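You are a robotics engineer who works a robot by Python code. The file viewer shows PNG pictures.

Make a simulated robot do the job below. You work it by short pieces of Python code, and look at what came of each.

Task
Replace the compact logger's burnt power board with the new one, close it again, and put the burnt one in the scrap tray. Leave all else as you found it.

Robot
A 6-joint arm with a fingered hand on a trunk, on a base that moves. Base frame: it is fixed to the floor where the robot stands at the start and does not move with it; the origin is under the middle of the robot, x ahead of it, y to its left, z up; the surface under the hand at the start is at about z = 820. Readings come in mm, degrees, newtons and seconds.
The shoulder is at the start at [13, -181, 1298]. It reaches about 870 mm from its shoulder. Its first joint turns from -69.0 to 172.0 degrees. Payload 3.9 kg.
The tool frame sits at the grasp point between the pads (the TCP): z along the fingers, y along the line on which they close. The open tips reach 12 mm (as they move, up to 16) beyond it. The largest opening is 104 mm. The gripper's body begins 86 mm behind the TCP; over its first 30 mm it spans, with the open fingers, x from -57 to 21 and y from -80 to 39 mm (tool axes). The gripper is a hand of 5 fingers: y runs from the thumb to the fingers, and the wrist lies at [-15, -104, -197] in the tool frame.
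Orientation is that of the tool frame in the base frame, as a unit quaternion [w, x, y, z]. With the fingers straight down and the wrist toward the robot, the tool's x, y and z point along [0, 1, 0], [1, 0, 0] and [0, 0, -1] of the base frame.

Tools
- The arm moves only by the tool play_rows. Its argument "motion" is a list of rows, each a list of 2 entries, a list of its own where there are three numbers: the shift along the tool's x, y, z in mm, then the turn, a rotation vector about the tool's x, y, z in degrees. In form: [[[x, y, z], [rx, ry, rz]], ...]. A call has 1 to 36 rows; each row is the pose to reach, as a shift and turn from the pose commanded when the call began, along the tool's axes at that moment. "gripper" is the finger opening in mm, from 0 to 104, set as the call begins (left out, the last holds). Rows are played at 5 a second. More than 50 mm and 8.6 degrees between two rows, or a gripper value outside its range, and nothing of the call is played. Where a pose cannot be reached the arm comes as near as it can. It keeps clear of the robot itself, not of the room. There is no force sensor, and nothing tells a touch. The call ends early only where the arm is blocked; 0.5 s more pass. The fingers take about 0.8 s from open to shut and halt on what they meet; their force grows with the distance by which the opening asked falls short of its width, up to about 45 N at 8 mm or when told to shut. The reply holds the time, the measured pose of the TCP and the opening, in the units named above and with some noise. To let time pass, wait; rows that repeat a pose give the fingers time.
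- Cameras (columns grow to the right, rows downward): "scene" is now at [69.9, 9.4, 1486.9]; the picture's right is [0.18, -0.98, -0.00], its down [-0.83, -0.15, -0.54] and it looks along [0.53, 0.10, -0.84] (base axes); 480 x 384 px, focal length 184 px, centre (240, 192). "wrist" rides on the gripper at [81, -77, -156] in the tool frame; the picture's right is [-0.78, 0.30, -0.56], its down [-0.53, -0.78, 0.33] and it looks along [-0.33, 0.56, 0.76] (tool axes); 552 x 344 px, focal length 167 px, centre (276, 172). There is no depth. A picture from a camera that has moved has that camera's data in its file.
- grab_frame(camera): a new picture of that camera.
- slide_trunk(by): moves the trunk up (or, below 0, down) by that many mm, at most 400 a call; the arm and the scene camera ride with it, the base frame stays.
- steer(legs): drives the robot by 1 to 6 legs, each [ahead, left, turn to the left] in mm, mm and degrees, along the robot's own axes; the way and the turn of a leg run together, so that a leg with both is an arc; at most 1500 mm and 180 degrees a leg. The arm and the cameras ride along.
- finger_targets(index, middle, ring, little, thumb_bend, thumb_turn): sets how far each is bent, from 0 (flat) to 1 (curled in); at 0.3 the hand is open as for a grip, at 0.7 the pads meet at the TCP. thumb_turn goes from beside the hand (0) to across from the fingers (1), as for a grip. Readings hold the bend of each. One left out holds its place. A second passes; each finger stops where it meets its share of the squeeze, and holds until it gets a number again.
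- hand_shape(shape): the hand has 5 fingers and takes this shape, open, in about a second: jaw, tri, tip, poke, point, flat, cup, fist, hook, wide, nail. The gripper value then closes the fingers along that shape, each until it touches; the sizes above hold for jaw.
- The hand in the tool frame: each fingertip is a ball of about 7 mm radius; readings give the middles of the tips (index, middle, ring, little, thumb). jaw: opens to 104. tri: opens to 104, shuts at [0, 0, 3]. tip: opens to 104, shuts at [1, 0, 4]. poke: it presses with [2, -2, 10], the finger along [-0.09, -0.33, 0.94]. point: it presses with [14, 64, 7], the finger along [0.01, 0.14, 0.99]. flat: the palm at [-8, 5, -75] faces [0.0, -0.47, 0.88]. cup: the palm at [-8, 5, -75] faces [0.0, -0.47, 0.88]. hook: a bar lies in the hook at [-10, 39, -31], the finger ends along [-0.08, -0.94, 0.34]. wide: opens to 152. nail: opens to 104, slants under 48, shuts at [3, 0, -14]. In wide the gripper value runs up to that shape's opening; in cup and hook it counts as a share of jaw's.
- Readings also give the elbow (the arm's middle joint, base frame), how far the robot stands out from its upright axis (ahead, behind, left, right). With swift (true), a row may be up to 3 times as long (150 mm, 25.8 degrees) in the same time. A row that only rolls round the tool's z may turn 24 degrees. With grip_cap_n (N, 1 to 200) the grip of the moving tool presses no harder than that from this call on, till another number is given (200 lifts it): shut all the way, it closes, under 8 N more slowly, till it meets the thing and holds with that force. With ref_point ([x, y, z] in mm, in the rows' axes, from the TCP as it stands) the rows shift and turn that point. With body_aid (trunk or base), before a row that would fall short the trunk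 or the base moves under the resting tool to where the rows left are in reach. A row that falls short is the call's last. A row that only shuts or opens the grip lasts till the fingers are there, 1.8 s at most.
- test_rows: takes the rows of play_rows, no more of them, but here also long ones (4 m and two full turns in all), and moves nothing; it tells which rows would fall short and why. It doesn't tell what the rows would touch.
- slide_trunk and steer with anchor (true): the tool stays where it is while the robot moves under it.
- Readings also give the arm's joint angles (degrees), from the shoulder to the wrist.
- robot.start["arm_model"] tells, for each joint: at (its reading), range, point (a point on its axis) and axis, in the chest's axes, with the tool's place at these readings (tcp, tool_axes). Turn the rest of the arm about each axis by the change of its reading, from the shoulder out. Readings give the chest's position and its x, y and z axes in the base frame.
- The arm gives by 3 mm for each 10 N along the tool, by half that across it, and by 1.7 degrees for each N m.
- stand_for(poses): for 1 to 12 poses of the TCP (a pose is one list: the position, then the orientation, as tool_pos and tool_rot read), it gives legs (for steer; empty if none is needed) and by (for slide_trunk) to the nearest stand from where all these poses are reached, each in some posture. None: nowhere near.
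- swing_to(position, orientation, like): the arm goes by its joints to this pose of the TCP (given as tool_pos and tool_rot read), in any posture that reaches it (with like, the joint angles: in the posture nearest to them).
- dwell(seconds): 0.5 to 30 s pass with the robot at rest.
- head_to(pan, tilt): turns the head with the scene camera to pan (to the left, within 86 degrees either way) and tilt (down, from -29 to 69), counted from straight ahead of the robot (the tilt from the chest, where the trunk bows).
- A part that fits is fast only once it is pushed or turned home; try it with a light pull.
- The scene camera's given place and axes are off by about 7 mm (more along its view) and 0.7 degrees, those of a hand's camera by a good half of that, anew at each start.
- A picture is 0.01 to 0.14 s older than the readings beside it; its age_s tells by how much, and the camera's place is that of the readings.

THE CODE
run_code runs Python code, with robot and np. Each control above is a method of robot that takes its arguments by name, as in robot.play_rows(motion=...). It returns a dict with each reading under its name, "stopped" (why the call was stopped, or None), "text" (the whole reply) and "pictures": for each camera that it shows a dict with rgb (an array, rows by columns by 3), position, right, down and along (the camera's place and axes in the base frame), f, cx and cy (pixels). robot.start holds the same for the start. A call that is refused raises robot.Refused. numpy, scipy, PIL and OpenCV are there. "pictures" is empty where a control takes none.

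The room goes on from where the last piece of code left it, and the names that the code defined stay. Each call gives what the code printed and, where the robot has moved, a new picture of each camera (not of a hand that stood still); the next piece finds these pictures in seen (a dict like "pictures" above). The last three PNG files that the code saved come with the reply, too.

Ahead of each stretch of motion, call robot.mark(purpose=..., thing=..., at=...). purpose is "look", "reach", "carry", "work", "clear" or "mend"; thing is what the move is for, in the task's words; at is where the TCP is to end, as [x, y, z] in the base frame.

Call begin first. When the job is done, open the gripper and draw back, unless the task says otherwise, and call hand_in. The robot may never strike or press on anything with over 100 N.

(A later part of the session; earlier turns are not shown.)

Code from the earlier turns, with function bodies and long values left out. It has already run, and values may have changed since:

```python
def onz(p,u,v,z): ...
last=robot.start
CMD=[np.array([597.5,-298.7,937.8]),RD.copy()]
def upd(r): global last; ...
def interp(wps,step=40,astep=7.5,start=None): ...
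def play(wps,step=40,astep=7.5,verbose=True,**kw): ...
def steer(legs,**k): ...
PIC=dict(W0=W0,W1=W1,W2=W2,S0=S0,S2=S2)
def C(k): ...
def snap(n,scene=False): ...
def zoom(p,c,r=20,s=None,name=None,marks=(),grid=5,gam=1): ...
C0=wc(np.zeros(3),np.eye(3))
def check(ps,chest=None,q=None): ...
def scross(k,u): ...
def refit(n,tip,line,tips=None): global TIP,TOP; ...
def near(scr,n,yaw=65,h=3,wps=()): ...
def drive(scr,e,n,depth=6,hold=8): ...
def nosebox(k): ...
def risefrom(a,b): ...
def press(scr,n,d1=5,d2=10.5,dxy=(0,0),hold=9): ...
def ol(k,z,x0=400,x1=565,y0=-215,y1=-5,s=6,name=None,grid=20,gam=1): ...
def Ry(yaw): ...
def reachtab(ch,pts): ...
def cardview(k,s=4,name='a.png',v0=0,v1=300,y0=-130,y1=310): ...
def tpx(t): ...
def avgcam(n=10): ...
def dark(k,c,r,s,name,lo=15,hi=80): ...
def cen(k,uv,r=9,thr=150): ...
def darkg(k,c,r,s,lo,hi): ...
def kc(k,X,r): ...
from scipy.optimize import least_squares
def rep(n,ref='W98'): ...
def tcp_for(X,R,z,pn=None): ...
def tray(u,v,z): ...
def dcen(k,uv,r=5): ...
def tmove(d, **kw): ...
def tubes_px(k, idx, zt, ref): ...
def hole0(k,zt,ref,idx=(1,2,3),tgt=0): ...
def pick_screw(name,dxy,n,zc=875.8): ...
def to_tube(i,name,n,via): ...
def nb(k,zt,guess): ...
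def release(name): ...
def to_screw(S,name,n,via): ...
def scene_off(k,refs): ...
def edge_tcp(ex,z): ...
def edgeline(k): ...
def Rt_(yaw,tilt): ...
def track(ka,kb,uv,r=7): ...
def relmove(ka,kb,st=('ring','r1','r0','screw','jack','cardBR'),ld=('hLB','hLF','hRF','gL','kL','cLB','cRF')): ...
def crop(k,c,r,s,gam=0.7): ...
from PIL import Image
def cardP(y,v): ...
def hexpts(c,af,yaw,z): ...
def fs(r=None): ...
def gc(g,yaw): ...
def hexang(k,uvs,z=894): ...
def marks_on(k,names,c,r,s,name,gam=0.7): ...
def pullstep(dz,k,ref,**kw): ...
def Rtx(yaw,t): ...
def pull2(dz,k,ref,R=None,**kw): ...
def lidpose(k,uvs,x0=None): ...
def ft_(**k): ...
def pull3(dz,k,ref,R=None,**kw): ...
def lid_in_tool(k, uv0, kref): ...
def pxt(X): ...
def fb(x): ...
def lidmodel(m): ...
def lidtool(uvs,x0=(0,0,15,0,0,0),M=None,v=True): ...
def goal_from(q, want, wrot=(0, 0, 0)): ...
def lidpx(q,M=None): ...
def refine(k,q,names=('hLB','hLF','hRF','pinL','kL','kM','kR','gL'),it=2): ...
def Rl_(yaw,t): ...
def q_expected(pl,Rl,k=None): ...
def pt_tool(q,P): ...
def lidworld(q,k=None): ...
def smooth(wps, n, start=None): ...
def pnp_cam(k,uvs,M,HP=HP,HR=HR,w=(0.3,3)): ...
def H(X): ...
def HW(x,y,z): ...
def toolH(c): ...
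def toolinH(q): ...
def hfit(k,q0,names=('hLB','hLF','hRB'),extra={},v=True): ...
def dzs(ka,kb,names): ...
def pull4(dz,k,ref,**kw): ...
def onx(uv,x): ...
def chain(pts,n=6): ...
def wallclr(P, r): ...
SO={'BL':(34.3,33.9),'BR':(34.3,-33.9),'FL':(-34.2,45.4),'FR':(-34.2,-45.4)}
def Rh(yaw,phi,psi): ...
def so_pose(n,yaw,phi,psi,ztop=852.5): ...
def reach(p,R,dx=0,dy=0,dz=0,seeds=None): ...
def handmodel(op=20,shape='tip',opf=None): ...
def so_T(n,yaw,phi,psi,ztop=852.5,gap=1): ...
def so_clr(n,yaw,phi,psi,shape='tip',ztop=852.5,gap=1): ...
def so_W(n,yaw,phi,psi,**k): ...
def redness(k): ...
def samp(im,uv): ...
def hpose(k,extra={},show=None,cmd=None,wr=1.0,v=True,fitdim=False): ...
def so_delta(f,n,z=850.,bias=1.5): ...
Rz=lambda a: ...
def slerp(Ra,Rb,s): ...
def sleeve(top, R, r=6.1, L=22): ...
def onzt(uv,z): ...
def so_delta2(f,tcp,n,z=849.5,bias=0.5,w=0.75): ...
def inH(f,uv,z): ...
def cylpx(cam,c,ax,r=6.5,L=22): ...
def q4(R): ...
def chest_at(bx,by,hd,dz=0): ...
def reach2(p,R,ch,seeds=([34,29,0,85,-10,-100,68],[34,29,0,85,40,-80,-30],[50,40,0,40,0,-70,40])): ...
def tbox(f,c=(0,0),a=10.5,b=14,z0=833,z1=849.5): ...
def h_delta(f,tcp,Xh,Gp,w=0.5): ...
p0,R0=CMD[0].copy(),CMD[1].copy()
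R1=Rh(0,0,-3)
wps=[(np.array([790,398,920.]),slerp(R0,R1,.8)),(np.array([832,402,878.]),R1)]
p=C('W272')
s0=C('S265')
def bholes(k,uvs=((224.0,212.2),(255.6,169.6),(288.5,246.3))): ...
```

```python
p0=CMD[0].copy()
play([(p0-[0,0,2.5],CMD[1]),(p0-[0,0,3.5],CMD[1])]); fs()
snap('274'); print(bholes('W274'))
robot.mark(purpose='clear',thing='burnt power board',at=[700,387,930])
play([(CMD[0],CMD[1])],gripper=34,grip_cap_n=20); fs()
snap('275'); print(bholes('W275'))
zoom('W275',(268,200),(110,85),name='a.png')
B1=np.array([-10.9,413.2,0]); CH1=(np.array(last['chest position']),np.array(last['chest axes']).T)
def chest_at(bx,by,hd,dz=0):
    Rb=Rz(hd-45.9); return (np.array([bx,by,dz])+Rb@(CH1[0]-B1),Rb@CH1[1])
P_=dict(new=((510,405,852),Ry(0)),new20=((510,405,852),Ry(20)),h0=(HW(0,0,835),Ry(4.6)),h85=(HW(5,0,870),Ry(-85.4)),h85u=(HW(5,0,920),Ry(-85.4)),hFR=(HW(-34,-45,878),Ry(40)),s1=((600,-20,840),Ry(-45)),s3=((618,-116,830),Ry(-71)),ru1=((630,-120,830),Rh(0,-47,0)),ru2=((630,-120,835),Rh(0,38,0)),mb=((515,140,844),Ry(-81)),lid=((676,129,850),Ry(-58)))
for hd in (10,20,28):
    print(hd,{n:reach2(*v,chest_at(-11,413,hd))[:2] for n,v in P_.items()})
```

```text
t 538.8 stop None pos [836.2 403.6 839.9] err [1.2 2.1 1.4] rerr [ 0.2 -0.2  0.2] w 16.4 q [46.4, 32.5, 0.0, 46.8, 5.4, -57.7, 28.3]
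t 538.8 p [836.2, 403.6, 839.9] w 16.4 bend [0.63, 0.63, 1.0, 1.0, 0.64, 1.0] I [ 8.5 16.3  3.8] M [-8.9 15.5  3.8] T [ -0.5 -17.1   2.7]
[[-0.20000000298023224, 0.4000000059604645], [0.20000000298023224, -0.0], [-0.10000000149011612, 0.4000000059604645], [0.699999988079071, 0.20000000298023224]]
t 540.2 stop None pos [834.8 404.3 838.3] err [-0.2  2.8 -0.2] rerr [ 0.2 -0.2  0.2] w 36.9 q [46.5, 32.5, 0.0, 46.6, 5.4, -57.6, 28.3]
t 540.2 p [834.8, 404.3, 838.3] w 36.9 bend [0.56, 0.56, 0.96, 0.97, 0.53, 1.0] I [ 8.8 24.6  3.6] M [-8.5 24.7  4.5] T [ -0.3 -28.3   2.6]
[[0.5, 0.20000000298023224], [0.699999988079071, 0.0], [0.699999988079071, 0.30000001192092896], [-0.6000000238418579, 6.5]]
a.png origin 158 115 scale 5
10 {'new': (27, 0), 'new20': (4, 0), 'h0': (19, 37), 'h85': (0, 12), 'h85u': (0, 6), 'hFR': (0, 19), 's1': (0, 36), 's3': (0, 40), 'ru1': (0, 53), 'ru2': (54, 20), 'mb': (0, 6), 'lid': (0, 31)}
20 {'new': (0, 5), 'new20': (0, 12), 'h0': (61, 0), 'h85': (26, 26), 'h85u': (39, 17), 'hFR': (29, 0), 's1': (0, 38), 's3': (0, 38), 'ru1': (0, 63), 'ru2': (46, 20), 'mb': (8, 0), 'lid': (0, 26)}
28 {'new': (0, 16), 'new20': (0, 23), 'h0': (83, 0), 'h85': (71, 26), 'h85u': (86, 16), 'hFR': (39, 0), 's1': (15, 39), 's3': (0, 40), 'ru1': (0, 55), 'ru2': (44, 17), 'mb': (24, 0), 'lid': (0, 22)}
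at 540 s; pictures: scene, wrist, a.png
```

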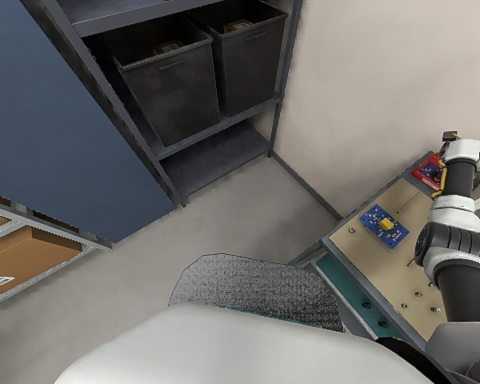

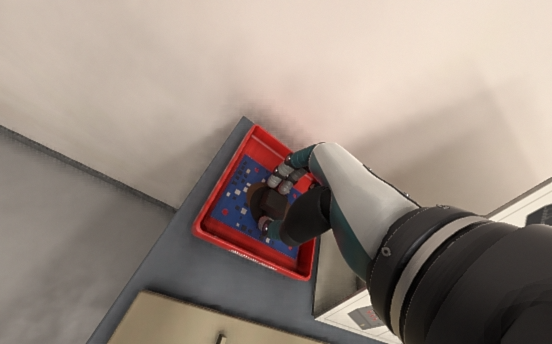

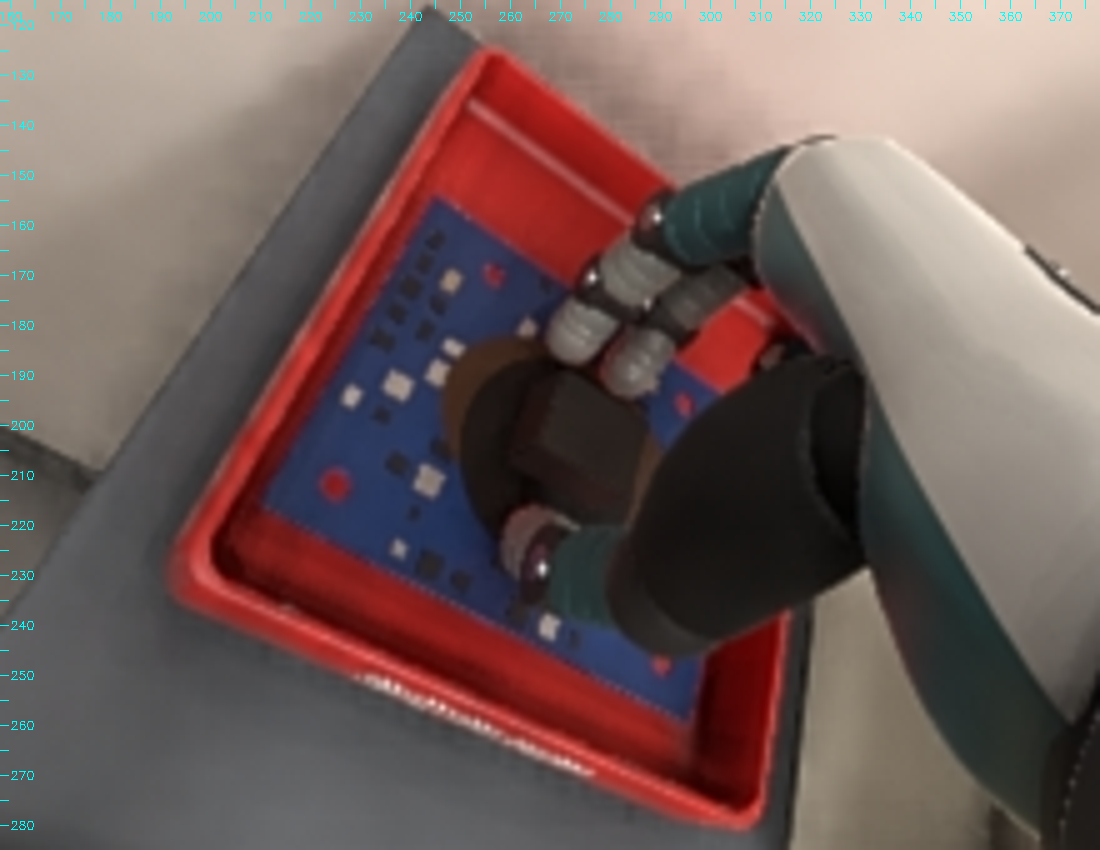

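```python
p0,R0=CMD[0].copy(),CMD[1].copy(); R1=Rh(25,-15,0)
wps=[(p0+[0,0,30],R0),(p0+[-15,0,62],R0),(np.array([720,425,925.]),slerp(R0,R1,.6)),(np.array([620,450,925.]),R1)]
print(check(interp(wps)))
play(smooth(wps,12)); snap('276',True)
upd(robot.hand_shape(shape='poke')); fs(); print(last['fingertips'])
snap('277'); zoom('W277',(285,195),(60,55),name='a.png',gam=0.8)
Image.fromarray(PIC['W276']['rgb']).resize((1656,1032),Image.BICUBIC).save('b.png')
```

```text
(0.0, 16.5, [19, 30, 114, 5, -99, 17], (37, 'bench', 0))
t 543.7 stop None pos [620.4 451.6 925.5] err [0.4 1.6 0.5] rerr [ 0.2 -0.1  0.1] w 32.0 q [19.7, 28.7, 0.0, 114.1, 3.9, -99.1, 16.6]
t 545.3 p [620.2, 451.6, 925.5] w 0.2 bend [0.69, 0.9, 0.92, 0.92, 1.0, 0.9] I [2.2 4.5 4.3] M [ -8.8  -2.  -42. ] T [ 12.5   1.8 -37.1]
[[2.2, 4.5, 4.3], [-8.8, -2.0, -42.0], [-25.5, -7.3, -51.1], [-38.6, -9.2, -54.5], [12.5, 1.8, -37.1]]
a.png origin 225 140 scale 9
at 545 s; pictures: scene, wrist, a.png, b.png
```

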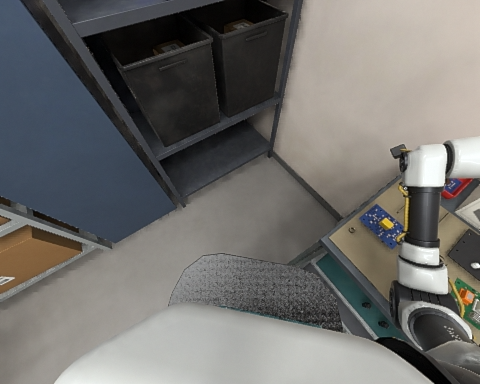

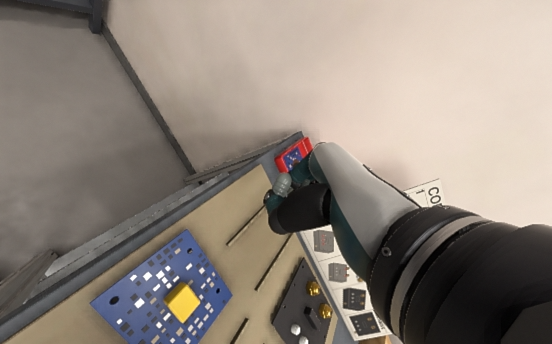

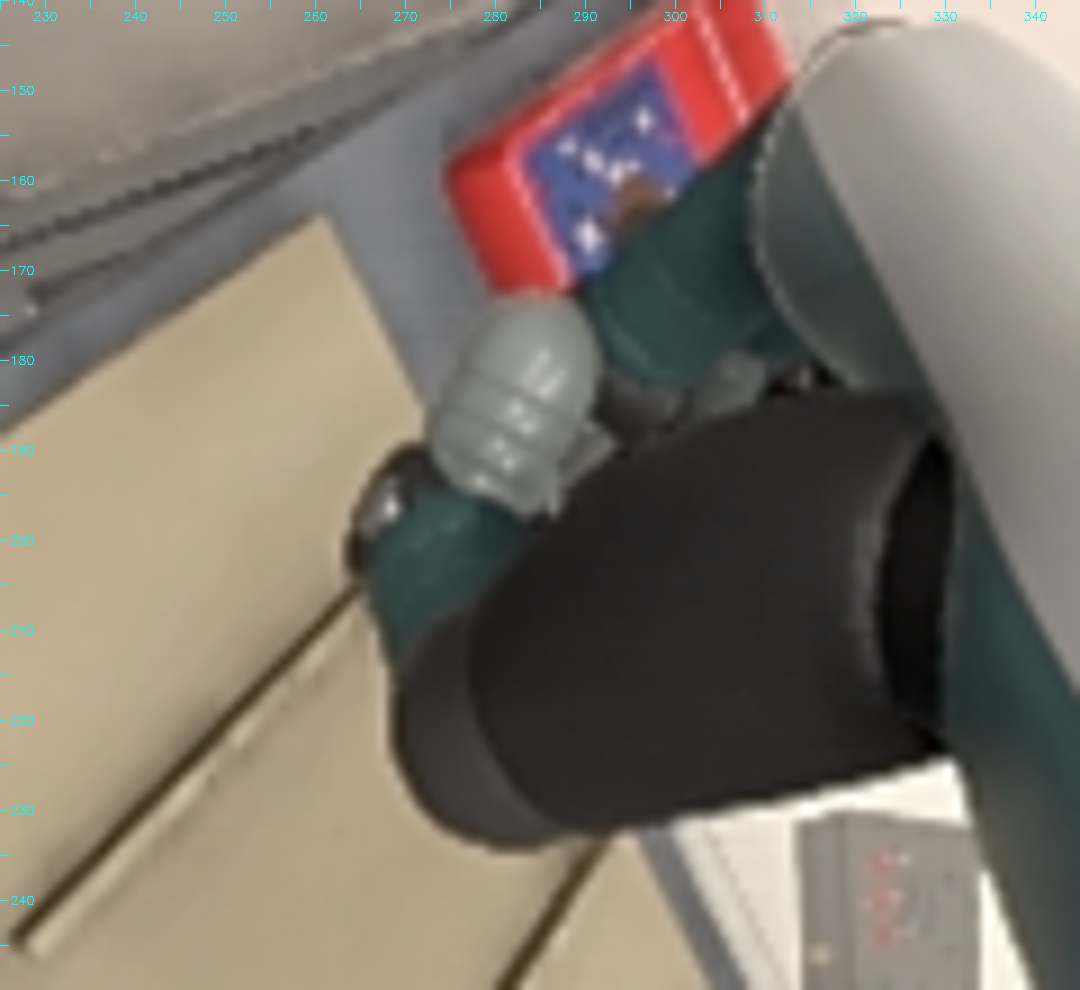

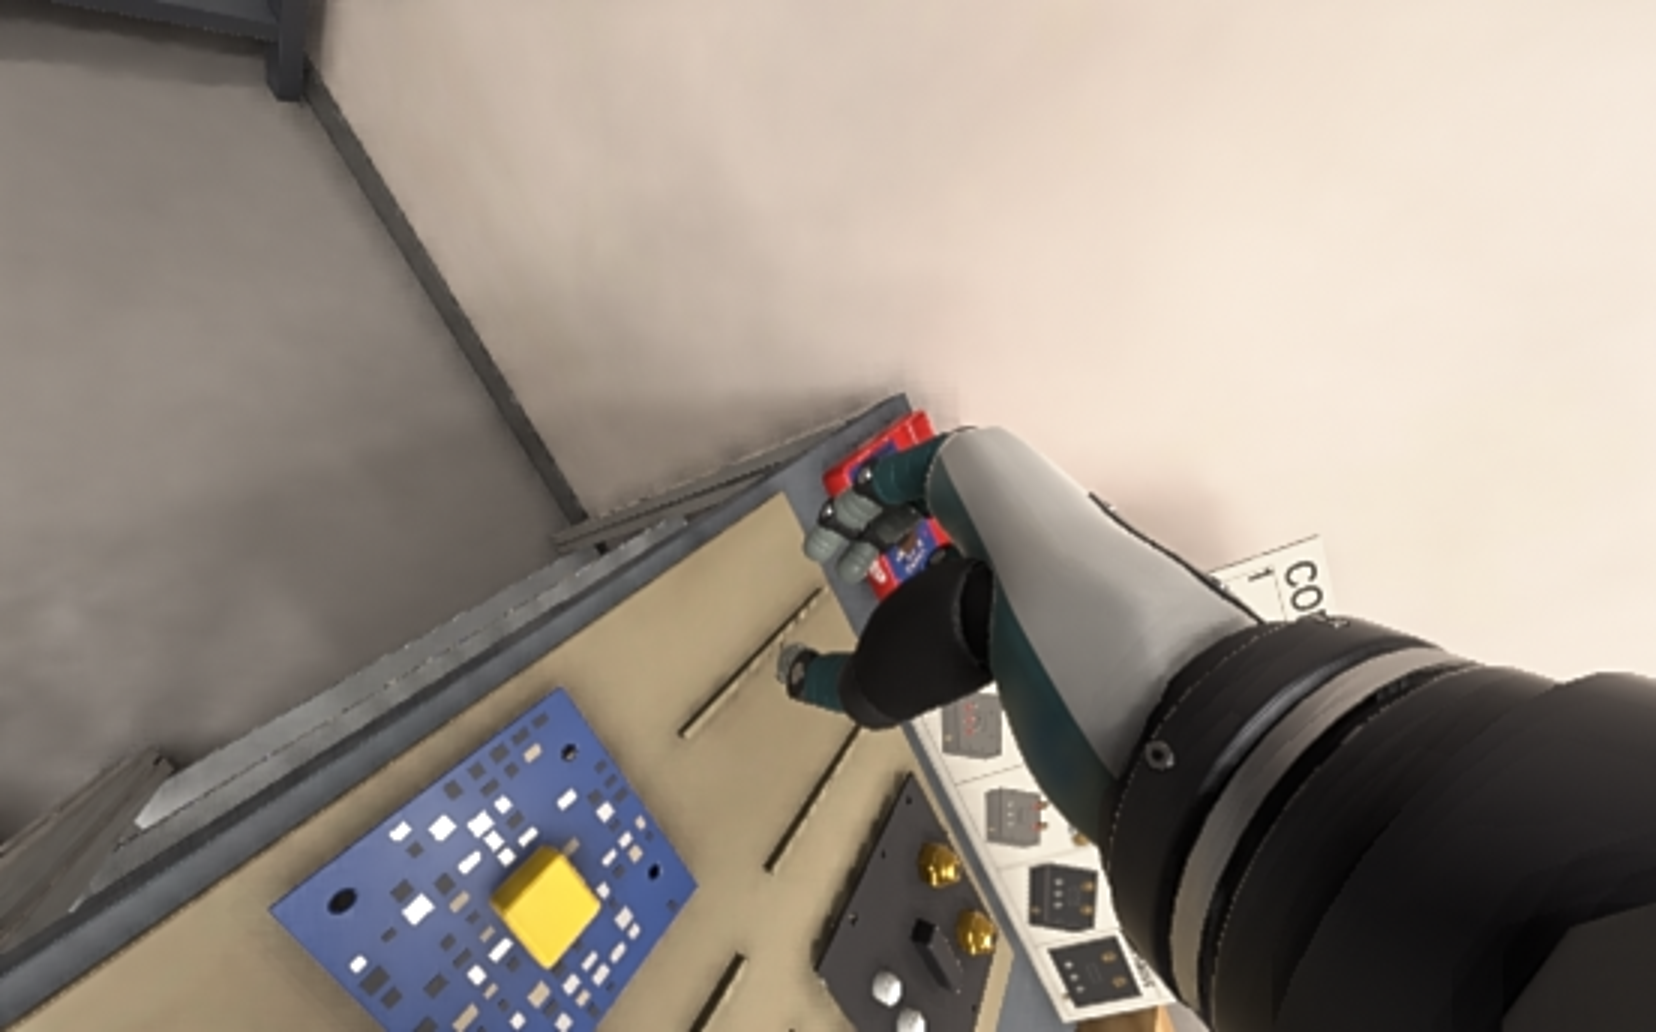

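```python
POKE=np.array(chain([(2.3,2,4,7),(4,7,-10,7.5),(6,16,-29,8.5),(12,31,-62,10)])+chain([(12.5,2,-37,7),(14,-18,-33,8.5),(8,-38,-58,14),(0,-35,-90,15)])
 +chain([(-9,33,-62,10),(-9,19,-24,8.5),(-9,0,-27,7.5),(-8.8,-2,-42,7)])+chain([(-28,31,-64,10),(-27,16,-29,8.5),(-26,-4,-35,7.5),(-25.5,-7,-51,7)])+chain([(-47,27,-72,10),(-43,13,-42,8),(-39,-4,-43,7),(-38.6,-9,-54.5,7)]))
def postclr(P,r):
    d=[np.hypot(np.hypot(P[:,0]-x,P[:,1]-y),np.maximum(P[:,2]-862,0))-2-r for x,y in SO.values()]
    return np.min(d)
def poke_clr(tip,yaw,ph,ps):
    R=Rh(yaw,ph,ps); P=(POKE[:,:3]-POKE[0,:3])@R.T+tip
    return min(wallclr(P[3:],POKE[3:,3]).min(),postclr(P,POKE[:,3])),(R@np.array([-.09,-.33,.94]))
res=[]
for yaw in range(-120,121,15):
    for ph in range(-45,46,5):
        for ps in range(-40,21,5):
            c1,u=poke_clr(np.array([-15,-62.5,843]),yaw,ph,ps)
            if c1<1.5: continue
            c2,_=poke_clr(np.array([-15,-60,833]),yaw,ph,ps); c3,_=poke_clr(np.array([-8,-20,833]),yaw,ph,ps)
            res.append((round(float(np.degrees(np.arctan2(-u[1],-u[2])))),round(float(np.degrees(np.arctan2(-u[0],-u[2])))),yaw,ph,ps,round(float(c1),1),round(float(c2),1),round(float(c3),1)))
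for yaw in range(-120,121,15):
    rr=sorted([r for r in res if r[2]==yaw and min(r[5:])>1.5],key=lambda r:np.hypot(r[0],0.4*r[1]))
    print(rr[:3])
```

```text
[]
[]
[]
[]
[]
[]
[]
[]
[]
[(53, 34, 15, -35, 20, 2.0, 1.9, 1.7)]
[]
[]
[]
[]
[]
[]
[]
at 545 s; pictures: none, as the robot has not moved
```

```python
def poke_clr(tip,yaw,ph,ps):
    R=Rh(yaw,ph,ps); P=(POKE[:,:3]-POKE[0,:3])@R.T+tip; w=wallclr(P,POKE[:,3])
    return min(w[10:].min(),w[:10].min()+2,postclr(P,POKE[:,3])),(R@np.array([-.09,-.33,.94]))
res=[]
for yaw in range(-135,121,15):
    for ph in range(-45,46,5):
        for ps in range(-40,26,5):
            c1,u=poke_clr(np.array([-13,-62.5,843]),yaw,ph,ps)
            if c1<1.0: continue
            c2,_=poke_clr(np.array([-13,-60,833]),yaw,ph,ps); c3,_=poke_clr(np.array([-10,-35,833]),yaw,ph,ps)
            res.append((round(float(np.degrees(np.arctan2(-u[1],-u[2])))),round(float(np.degrees(np.arctan2(-u[0],-u[2])))),yaw,ph,ps,round(float(c1),1),round(float(c2),1),round(float(c3),1)))
for yaw in range(-135,121,15):
    rr=sorted([r for r in res if r[2]==yaw],key=lambda r:np.hypot(r[0],0.4*r[1])-4*min(2,min(r[5:])))
    print(rr[:3])
```

```text
[(7, 1, -135, 10, -25, 2.0, -1.1, 4.6), (11, 5, -135, 10, -30, 3.1, -0.6, 2.2), (14, 1, -135, 15, -30, 1.6, -3.1, -0.2)]
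[(7, 10, -120, 0, -30, 1.5, -2.6, 0.9), (9, 6, -120, 5, -30, 2.0, -2.7, 1.2), (13, 8, -120, 5, -35, 3.0, -2.1, -3.6)]
[(8, 12, -105, -5, -30, 1.6, -2.3, 3.3), (12, 14, -105, -5, -35, 3.1, -2.2, 0.7), (9, 8, -105, 0, -30, 1.8, -3.3, -0.3)]
[(14, 25, -90, -20, -35, 3.0, 2.3, 0.9), (15, 20, -90, -15, -35, 2.9, -0.2, 6.5), (19, 25, -90, -20, -40, 3.1, 1.8, 0.9)]
[(20, 26, -75, -25, -35, 3.1, 2.0, 4.1), (16, 36, -75, -35, -30, 1.3, 3.8, 1.7), (21, 31, -75, -30, -35, 3.1, 4.7, 3.9)]
[(23, 27, -60, -30, -30, 1.9, 2.4, 5.8), (25, 32, -60, -35, -30, 3.0, 4.9, 3.2), (23, 39, -60, -40, -25, 1.4, 3.9, 5.9)]
[(30, 36, -45, -40, -20, 1.9, 2.6, 5.5), (32, 34, -45, -40, -25, 3.1, 5.0, 2.5), (33, 41, -45, -45, -20, 3.1, 2.4, 4.4)]
[(39, 41, -30, -45, -10, 3.1, 1.3, 1.9), (35, 33, -30, -40, -15, 3.1, -0.0, 0.9), (32, 25, -30, -35, -20, 2.5, -1.4, 1.7)]
[(45, 36, -15, -45, -5, 1.5, 1.5, 4.5), (46, 40, -15, -45, 0, 2.2, 1.0, 7.8)]
[(56, 44, 0, -45, 15, 2.6, 2.0, 4.6), (54, 39, 0, -45, 10, 2.1, -1.5, 1.5), (58, 49, 0, -45, 20, 2.2, -2.1, 3.8)]
[(53, 34, 15, -35, 20, 2.0, 2.2, 7.0), (50, 28, 15, -35, 15, 1.5, -0.3, 1.9), (60, 40, 15, -40, 25, 3.1, 3.6, 4.5)]
[(51, 28, 30, -25, 25, 2.4, -2.6, 2.0), (47, 23, 30, -25, 20, 1.4, -4.6, 4.9), (48, 15, 30, -30, 15, 1.6, -4.7, 0.5)]
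[(47, 20, 45, -15, 25, 1.0, -0.4, 0.7), (42, 7, 45, -20, 15, 1.7, -4.0, 6.2), (46, 11, 45, -20, 20, 3.0, -3.8, 5.4)]
[(46, 10, 60, -10, 25, 3.0, 2.0, 5.1), (42, 7, 60, -10, 20, 1.2, 0.5, 4.6), (44, 2, 60, -15, 20, 3.1, -0.8, 6.3)]
[(45, 1, 75, -5, 25, 1.8, 0.4, 8.0), (44, 7, 75, 0, 25, 2.1, -0.5, 1.9), (47, -6, 75, -10, 25, 1.5, 0.1, 6.3)]
[(44, 6, 90, 10, 25, 1.1, -4.7, -2.8)]
[]
[(44, -17, 120, 15, 25, 1.0, -0.9, 1.6), (46, -11, 120, 20, 25, 2.1, -0.6, -4.4)]
at 545 s; pictures: none, as the robot has not moved
```

```python
POINT=np.vstack([np.array(chain([(14,63,0,7),(14,61,-15,7.5),(14,56,-36,8.5),(12,31,-62,10)])),POKE[18:]])
def point_clr(tip,yaw,ph,ps):
    R=Rh(yaw,ph,ps); P=(POINT[:,:3]-POINT[0,:3])@R.T+tip; w=wallclr(P,POINT[:,3])
    return round(float(min(w[10:].min(),w[:10].min()+2,postclr(P,POINT[:,3]),(P[18:,2]-POINT[18:,3]-832).min())),1)
for yaw in (-110,-100,-90,-80):
    print(yaw,[[min(point_clr(np.array(t),yaw,ph,ps) for t in ([-17,-63,843],[-17,-62,832],[-17,-40,832],[-12,-20,832])) for ph in (-15,-20,-25,-30,-35)] for ps in (0,-6)])
def point_pose(tip,yaw,ph,ps):
    R=Rz(4.6)@Rh(yaw,ph,ps); return HW(*tip)-R@POINT[0,:3],R
P_=dict(pt=point_pose((-17,-63,835),-95,-25,-3),pt2=point_pose((-17,-63,900),-95,-25,-3),pt3=point_pose((-12,-15,832),-95,-25,-3),h0=(HW(0,0,835),Ry(4.6)),h85=(HW(0,0,835),Ry(-85.4)),h85u=(HW(5,0,920),Ry(-85.4)),hFR=(HW(-34,-45,878),Ry(40)),s1=((600,-20,840),Ry(-45)),s3=((618,-116,830),Ry(-71)),ru1=((630,-170,830),Rh(0,-47,0)),ru2=((630,-170,835),Rh(0,38,0)),ru3=((660,-50,835),Rh(0,38,0)))
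for by in (413,330,260,180):
    print(by,{n:reach2(*v,chest_at(-11,by,0))[:2] for n,v in P_.items()})
```

```text
-110 [[-6.9, -6.8, -6.5, -6.7, -8.2], [-20.3, -18.5, -16.7, -14.9, -13.1]]
-100 [[-11.2, -10.5, -9.8, -11.6, -13.2], [-26.6, -25.7, -24.7, -23.7, -22.6]]
-90 [[-11.5, -14.2, -14.2, -14.2, -19.3], [-29.9, -29.8, -29.6, -29.4, -29.4]]
-80 [[-11.5, -15.1, -15.7, -16.4, -22.4], [-29.8, -30.6, -31.3, -31.9, -33.1]]
413 {'pt': (0, 11), 'pt2': (0, 4), 'pt3': (0, 7), 'h0': (0, 54), 'h85': (0, 20), 'h85u': (0, 9), 'hFR': (0, 31), 's1': (0, 39), 's3': (0, 11), 'ru1': (0, 30), 'ru2': (91, 19), 'ru3': (52, 19)}
330 {'pt': (0, 3), 'pt2': (16, 0), 'pt3': (0, 1), 'h0': (0, 42), 'h85': (0, 13), 'h85u': (0, 3), 'hFR': (0, 43), 's1': (0, 29), 's3': (0, 35), 'ru1': (0, 37), 'ru2': (51, 19), 'ru3': (19, 19)}
260 {'pt': (5, 0), 'pt2': (34, 0), 'pt3': (12, 0), 'h0': (0, 35), 'h85': (0, 11), 'h85u': (0, 1), 'hFR': (0, 41), 's1': (0, 20), 's3': (0, 28), 'ru1': (0, 30), 'ru2': (21, 19), 'ru3': (0, 33)}
180 {'pt': (18, 0), 'pt2': (43, 0), 'pt3': (21, 0), 'h0': (0, 30), 'h85': (0, 11), 'h85u': (0, 1), 'hFR': (0, 30), 's1': (0, 10), 's3': (0, 20), 'ru1': (0, 22), 'ru2': (0, 42), 'ru3': (0, 37)}
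at 545 s; pictures: none, as the robot has not moved
```

```python
for yaw in (-110,-100,-90):
    print(yaw,[[point_clr(np.array(t),yaw,ph,ps) for t,ps in (([-17,-63,843],0),([-17,-62,832],0),([-17,-45,832],8),([-12,-20,832],18))] for ph in (-15,-20,-25,-30)])
robot.mark(purpose='mend',thing='standoff that fell into the housing',at=[455,-110,845])
r=steer([[0,0,-45.9]])
upd(robot.hand_shape(shape='point')); fs(); print(last['fingertips'])
snap('278',True)
zoom('S278',(435,195),(45,30),name='c.png')
```

```text
-110 [[2.1, 3.1, 8.2, 17.8], [1.2, 2.2, 8.2, 17.6], [0.3, 1.3, 8.2, 15.5], [-0.5, 0.5, 8.0, 13.3]]
-100 [[2.6, 2.4, 7.5, 12.0], [2.6, 3.6, 8.2, 15.8], [2.6, 3.6, 8.2, 17.7], [2.4, 3.4, 8.2, 17.1]]
-90 [[0.8, 0.3, 0.4, 6.0], [2.6, 3.6, 3.9, 10.2], [2.6, 3.6, 7.8, 14.4], [2.6, 3.6, 8.2, 13.4]]
None [-13.3, 412.2, -0.7] [451.0, -16.7, 924.8] [0.075, 0.819, 0.559, -0.107] [522.0, 311.0, 284.0, 472.0] [-24.6, 411.5, 1205.5]
t 549.3 p [452.1, -17.2, 925.4] w 0.2 bend [0.28, 0.98, 0.97, 0.95, 0.98, 0.58] I [13.7 64.5 -0.7] M [ -9.6  -7.7 -55.6] T [ 19.3  33.5 -28. ]
[[13.7, 64.5, -0.7], [-9.6, -7.7, -55.6], [-25.8, -9.5, -58.3], [-36.6, -11.1, -60.1], [19.3, 33.5, -28.0]]
c.png origin 390 165 scale 15
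at 549 s; pictures: scene, wrist, c.png
```

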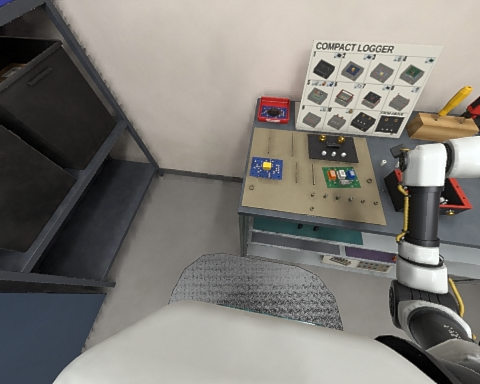

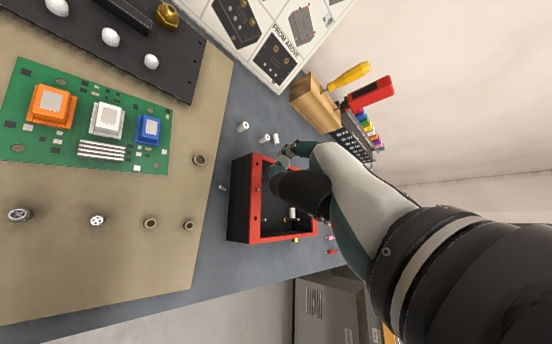

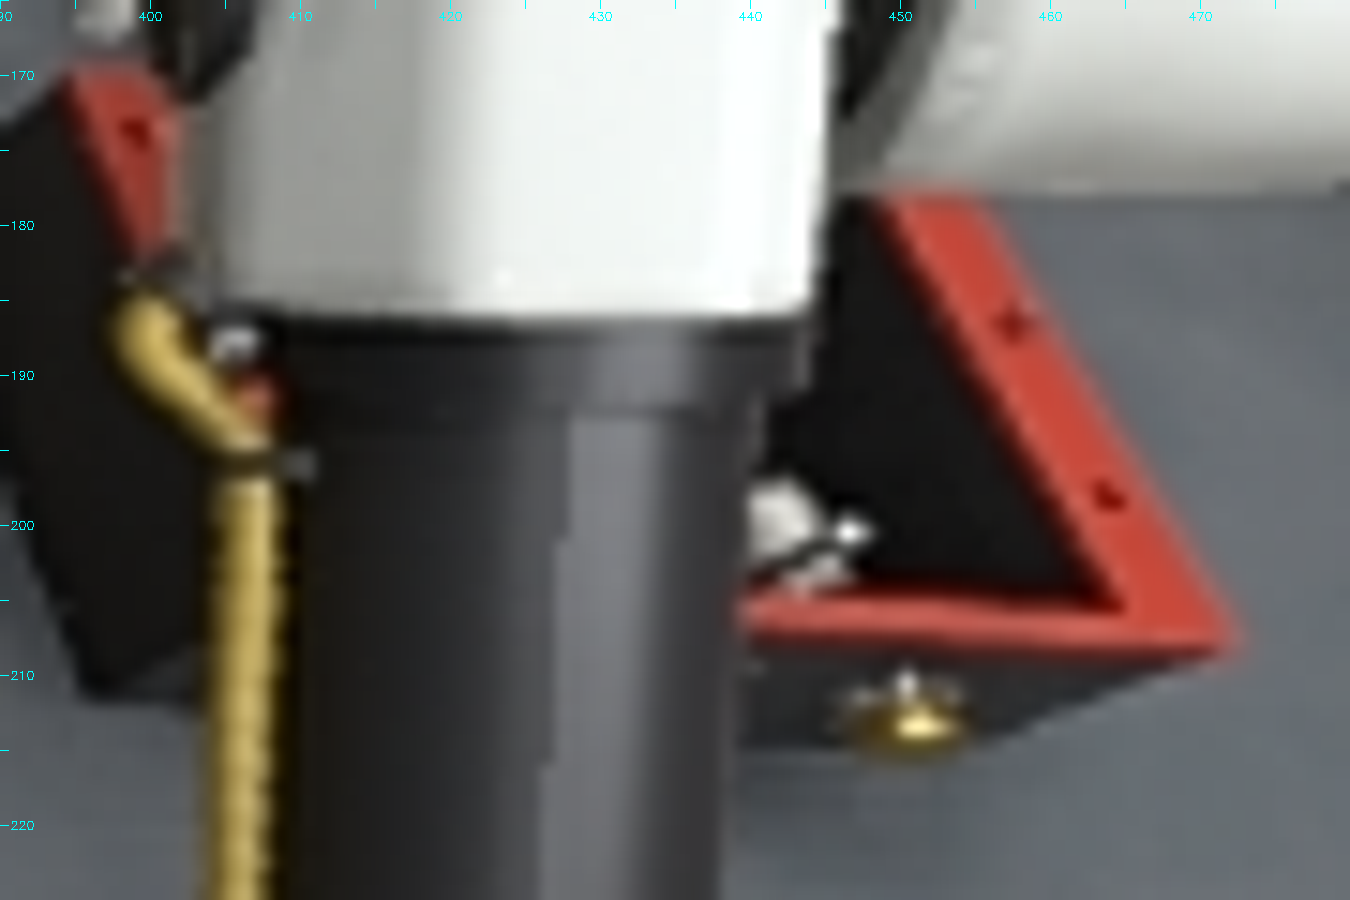

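```python
tcp,f=hpose('W278')
def hcyl(f,c,az,r=6.5,L=22):
    ax=np.array([np.cos(np.radians(az)),np.sin(np.radians(az)),0]); a=np.array([-ax[1],ax[0],0]); th=np.linspace(0,2*np.pi,30)
    o=r*(np.outer(np.cos(th),a)+np.outer(np.sin(th),[0,0,1])); c=np.array(c,float)-[0,0,879]
    return [pxt(f(c+o+ax*L/2)),pxt(f(c+o-ax*L/2))]
fl=lambda z:pxt(f(np.array([(58,70.6,z-879),(58,-70.6,z-879),(-58,-70.6,z-879),(-58,70.6,z-879)])))
zoom('W278',(290,205),(32,32),name='a.png',gam=0.5,marks=hcyl(f,(-19,-64,830),0)+[fl(823.5)]+[pxt(f(np.array([-34.2,-45.4,z-879])))[0] for z in (823.5,831.4,864)])
zoom('W278',(290,205),(32,32),name='b.png',gam=0.5)
```

```text
W278 TCP in housing [-12.3  92.3 925.8] cmd [-13.9  93.4 925.4] rot [ 0.1 -0.1  0.1] med res 0.12 103 ['hLB', 'hLF'] 
a.png origin 258 173 scale 15
b.png origin 258 173 scale 15
at 549 s; pictures: a.png, b.png
```

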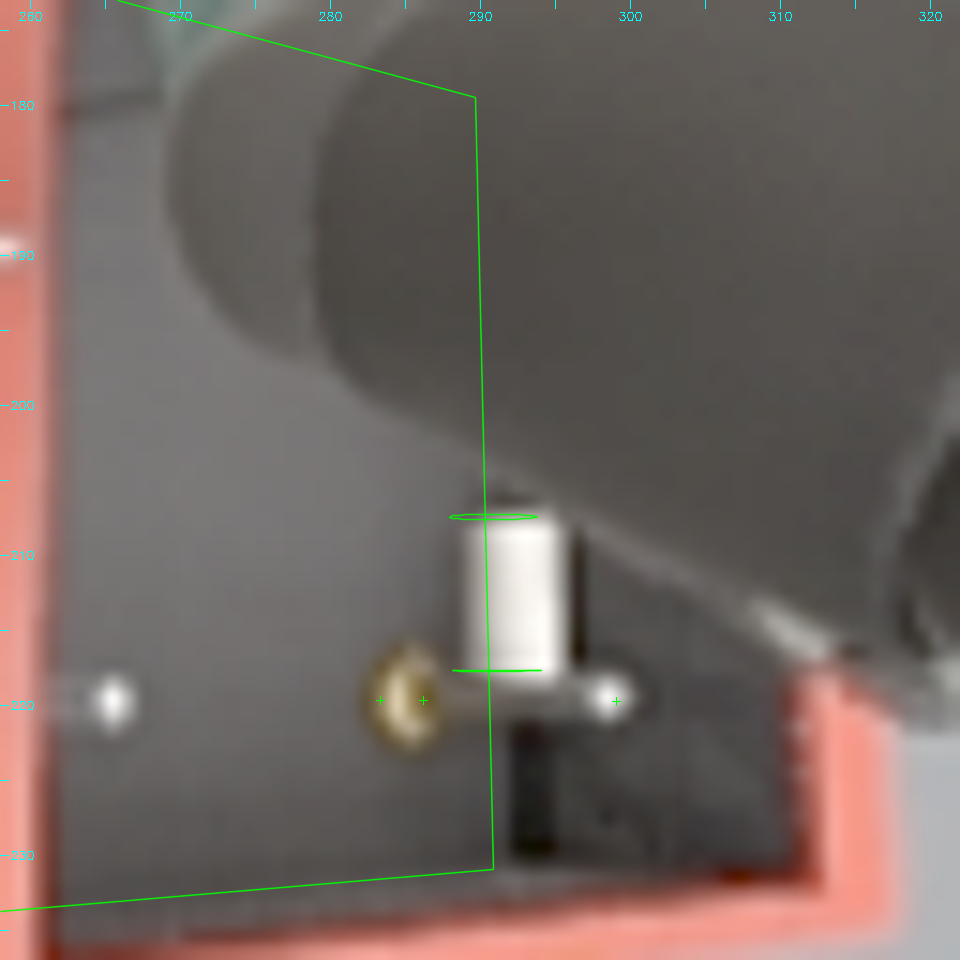

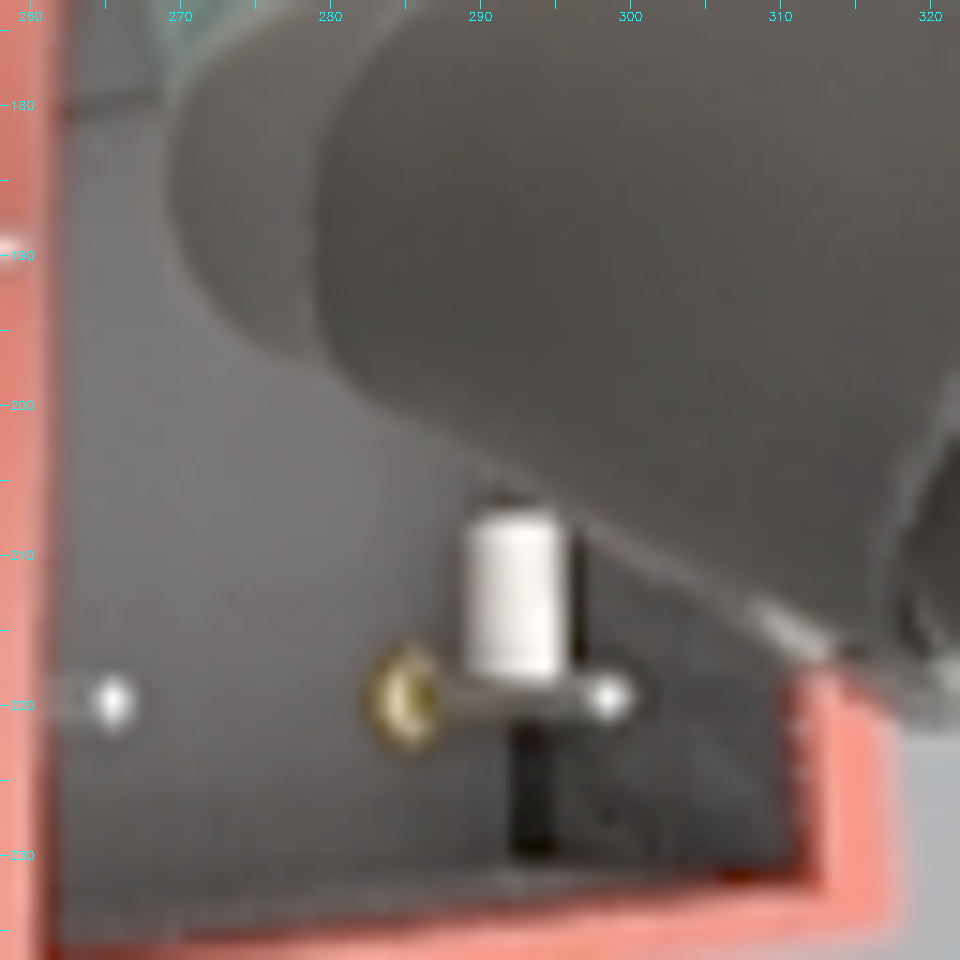

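```python
POINT=np.vstack([np.array(chain([(13.7,64.3,-0.5,7),(14,61.5,-15.5,7.5),(14,56,-36,8.5),(12,31,-62,10)])+chain([(19.3,33.5,-28,7),(24,13,-35,8.5),(15,-18,-60,14),(0,-35,-90,15)])),POKE[36:]])
for yaw in (-105,-98,-90):
    print(yaw,[[point_clr(np.array(t),yaw,ph,ps) for t,ps in (([-18,-63,845],0),([-18,-62,835],0),([-17,-45,835],6),([-12,-20,835],14))] for ph in (-18,-22,-26)])
PT=(-98,-22,0)
p,R=point_pose((-18,-60,893),*PT)
p0,R0=CMD[0].copy(),CMD[1].copy()
wps=[((p0+p)/2*[1,1,0]+[0,0,920],slerp(R0,R,.7)),(p,R)]
print(check(interp(wps)),check(interp([point_pose((-18,-63,835),*PT)])))
```

```text
-105 [[2.6, 3.6, 8.2, 17.1], [2.6, 3.6, 8.2, 15.0], [2.6, 3.6, 8.2, 13.0]]
-98 [[2.6, 3.6, 8.2, 13.9], [2.6, 3.6, 8.2, 15.9], [2.6, 3.6, 8.2, 13.5]]
-90 [[2.6, 1.6, 2.6, 8.7], [2.6, 3.6, 5.7, 12.1], [2.6, 3.6, 8.2, 15.5]]
(0.0, 2.8, [47, 21, 59, -28, -112, 60], (84, 'logger', 13)) (0.0, 10.1, [45, 20, 52, -27, -105, 65], (26, 'logger', 13))
at 549 s; pictures: none, as the robot has not moved
```

```python
wps=[((p0+p)/2*[1,1,0]+[0,0,915],slerp(R0,R,.55)),(p+[0,0,12],slerp(R0,R,.95)),(p-[0,0,15],R)]
print(check(interp(wps)))
play(smooth(wps,15),astep=8.4); fs()
snap('279'); tcp,f=hpose('W279')
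def tip_in_h(f,Pt):
    s=least_squares(lambda x:f(x)[0]-Pt,[0,0,0]); return np.round(s.x+[0,0,879],1)
def gauge(P):
    r=np.array(P)-C0['position']; return P+r/np.linalg.norm(r)*3.0
ft=np.array(last['fingertips']); print(tip_in_h(f,gauge(ft[0])), H(np.array(last['tool_pos'])+CMD[1]@ft[0]))
zoom('W279',(275,160),(40,36),name='a.png',gam=0.6,marks=hcyl(f,(-19,-64,833),0)+[fl(826.5),pxt(ft[0])[0]])
```

```text
(0.0, 2.9, [46, 21, 57, -27, -110, 61], (69, 'logger', 13))
t 553.5 stop None pos [ 449.4 -105.3  883.8] err [-1.1  0.4  1.1] rerr [0.2 0.  0.3] w 95.9 q [45.2, 21.1, 0.0, 59.5, -27.5, -111.4, 60.5]
t 553.5 p [449.4, -105.3, 883.8] w 95.9 bend [0.29, 1.0, 1.0, 1.0, 0.98, 0.87] I [14.  62.1 -0.2] M [-10.5  -7.2 -56.6] T [ 17.6  31.  -26.6]
W279 TCP in housing [-21.5   4.4 883.6] cmd [-21.8   5.5 882.7] rot [-0.9  0.4 -0.1] med res 0.26 130 ['hLB', 'hLF', 'hRB'] 
[-18.9 -60.4 876. ] [-18.6 -57.4 878.7]
a.png origin 235 124 scale 13
at 553 s; pictures: scene, wrist, a.png
```

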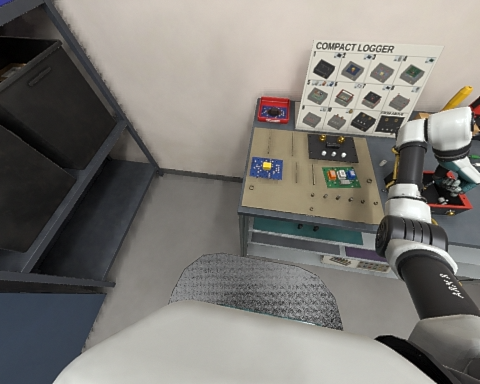

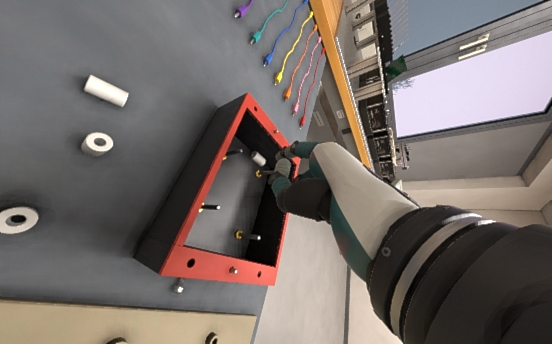

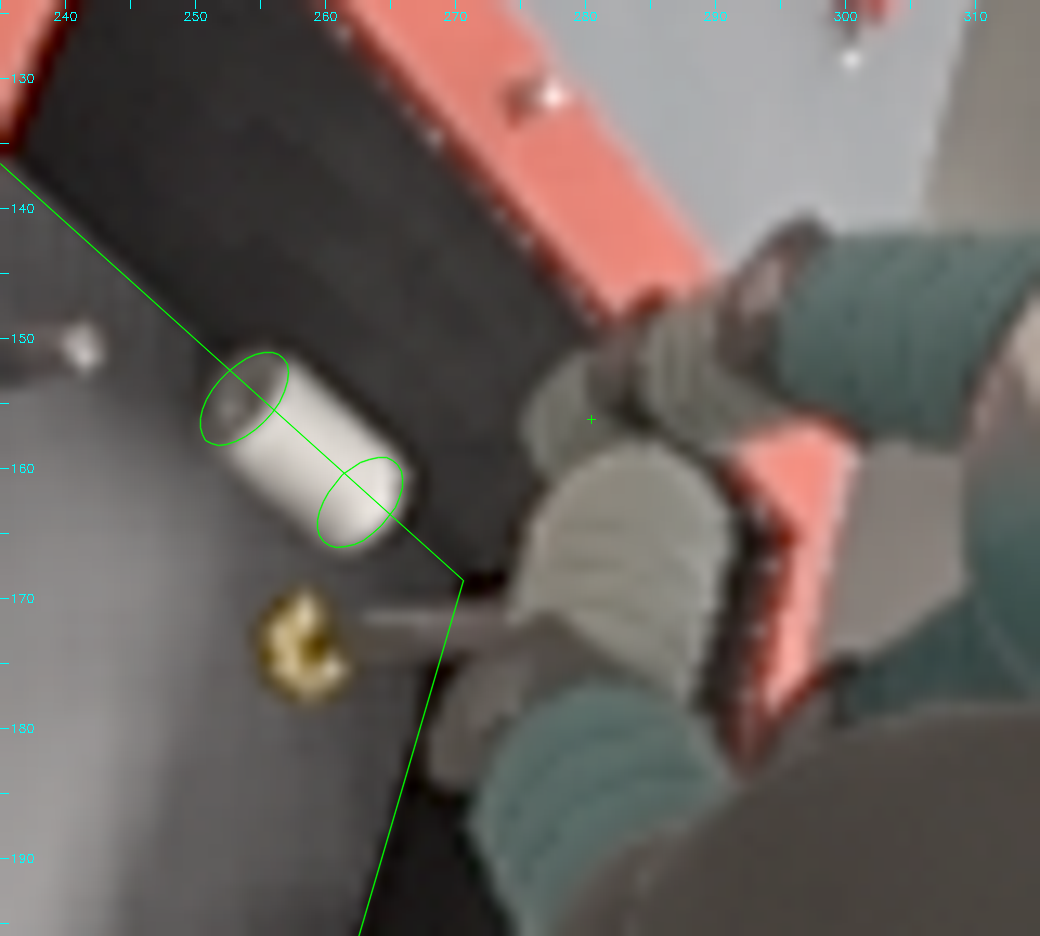

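```python
TIPH=np.array([-18.5,-59,877.5]); OFFP=CMD[0]+CMD[1]@POINT[0,:3]-HW(*TIPH)
def ptw(tip,ps=0,yaw=-98,ph=-22):
    p,R=point_pose(tip,yaw,ph,ps); return (p+OFFP,R)
play([ptw(t) for t in [(-18.5,-60,868),(-18.5,-62,856),(-18.5,-63.3,849),(-18.5,-63.3,845.5),(-18.5,-63.3,844.8),(-18.5,-60,844.5),(-18.5,-56,844),(-18.5,-52.5,843.2),(-18.5,-51,846),(-18.5,-52,852)]]); fs()
snap('280'); tcp,f=hpose('W280'); ft=np.array(last['fingertips']); print(tip_in_h(f,gauge(ft[0])), H(np.array(last['tool_pos'])+CMD[1]@ft[0]))
zoom('W280',(275,160),(40,36),name='a.png',gam=0.6,marks=hcyl(f,(-19,-64,833),0)+[fl(826.5),pxt(ft[0])[0]])
```

```text
t 555.8 stop None pos [448.7 -99.4 856.8] err [-1.3 -0.7 -0.4] rerr [0.2 0.  0.3] w 95.9 q [43.6, 20.0, 0.0, 57.9, -27.3, -109.1, 63.1]
t 555.8 p [448.7, -99.4, 856.8] w 95.9 bend [0.29, 1.0, 1.0, 1.0, 0.98, 0.87] I [13.5 62.9  0.4] M [-10.5  -7.2 -56.6] T [ 17.6  31.  -26.6]
W280 TCP in housing [-20.2  10.8 857.8] cmd [-21.8  12.5 857.2] rot [-1.2  0.9 -0. ] med res 0.22 119 ['hLB', 'hLF', 'hRB'] 
[-18.5 -54.7 849.5] [-19.6 -52.1 851.4]
a.png origin 235 124 scale 13
at 556 s; pictures: scene, wrist, a.png
```

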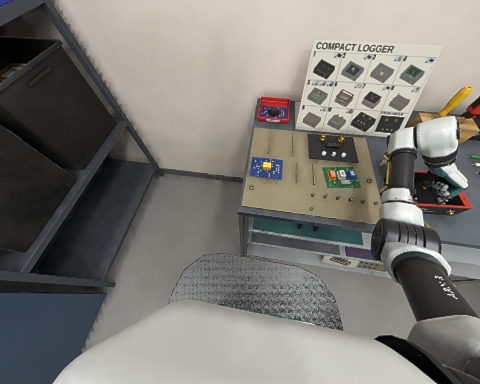

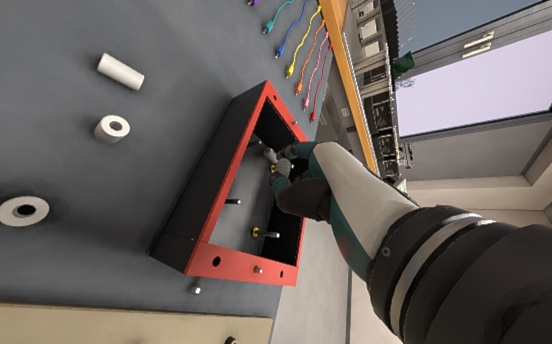

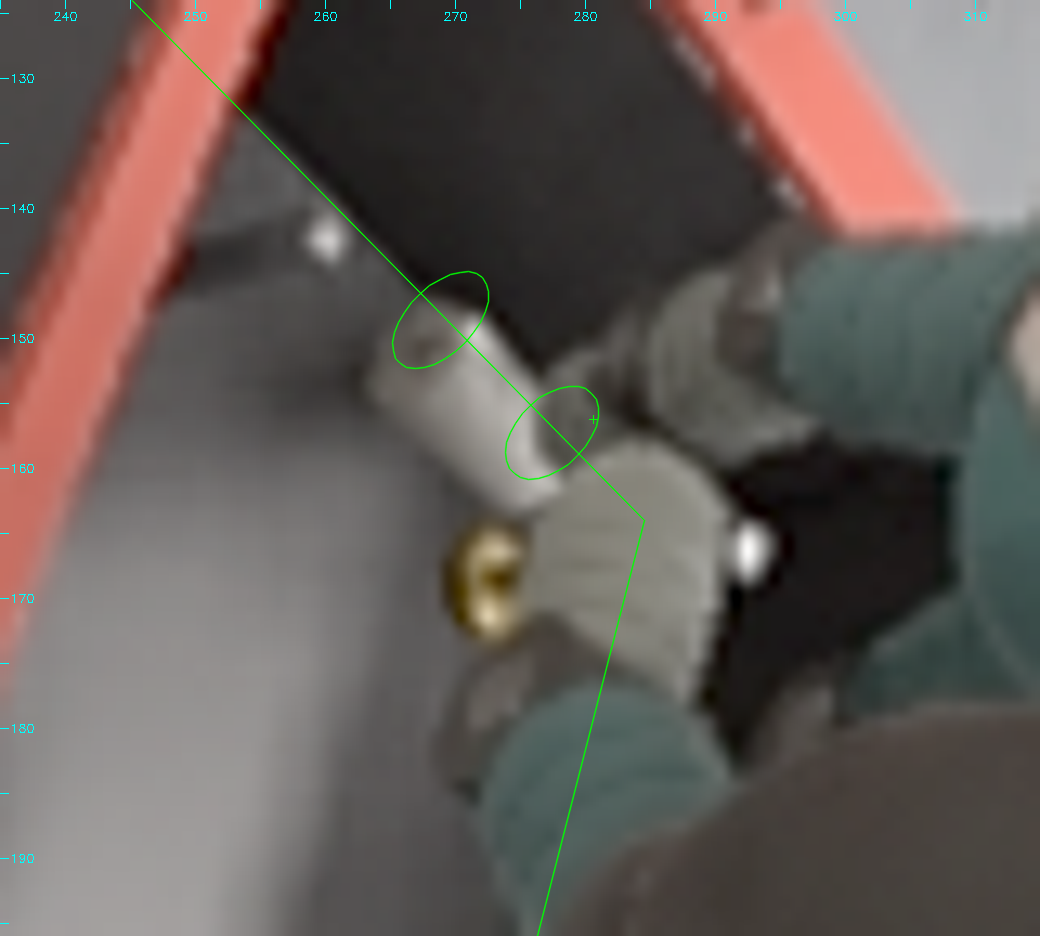

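```python
e=inH(f,(267.2,151.7),833); print(e)
yc=-58.5
play([ptw(t) for t in [(-19,yc-2,850),(-19,yc-2,846),(-19,yc-2,844.8),(-14,yc-2,844.8),(-8,yc-2,844.8),(-2,yc-2,844.8),(-1,yc+3,845),(-1,yc+8,844.6),(-1,yc+13,843.6),(-1,yc+14,847),(-2,yc+10,854)]]); fs()
snap('281'); tcp,f=hpose('W281'); ft=np.array(last['fingertips']); print(tip_in_h(f,gauge(ft[0])), H(np.array(last['tool_pos'])+CMD[1]@ft[0]))
zoom('W281',(275,160),(40,36),name='a.png',gam=0.6,marks=hcyl(f,(-1,-51,833),0)+[fl(826.5),pxt(ft[0])[0]])
```

```text
[ -6.9 -57.6 833. ]
t 558.4 stop None pos [465.9 -93.5 858.2] err [-0.2  0.4 -1. ] rerr [0.2 0.  0.4] w 95.9 q [47.1, 18.5, 0.0, 52.6, -28.9, -107.3, 63.9]
t 558.4 p [465.9, -93.5, 858.2] w 95.9 bend [0.29, 1.0, 1.0, 1.0, 0.98, 0.87] I [13.5 62.9  0.4] M [-10.5  -7.2 -56.6] T [ 17.6  31.  -26.6]
W281 TCP in housing [ -3.6  14.8 860.3] cmd [ -5.3  16.  859.2] rot [-1.   0.8 -0.1] med res 0.2 115 ['hLB', 'hLF', 'hRB'] 
[ -1.8 -50.7 852.1] [ -2.  -47.6 852.8]
a.png origin 235 124 scale 13
at 558 s; pictures: scene, wrist, a.png
```

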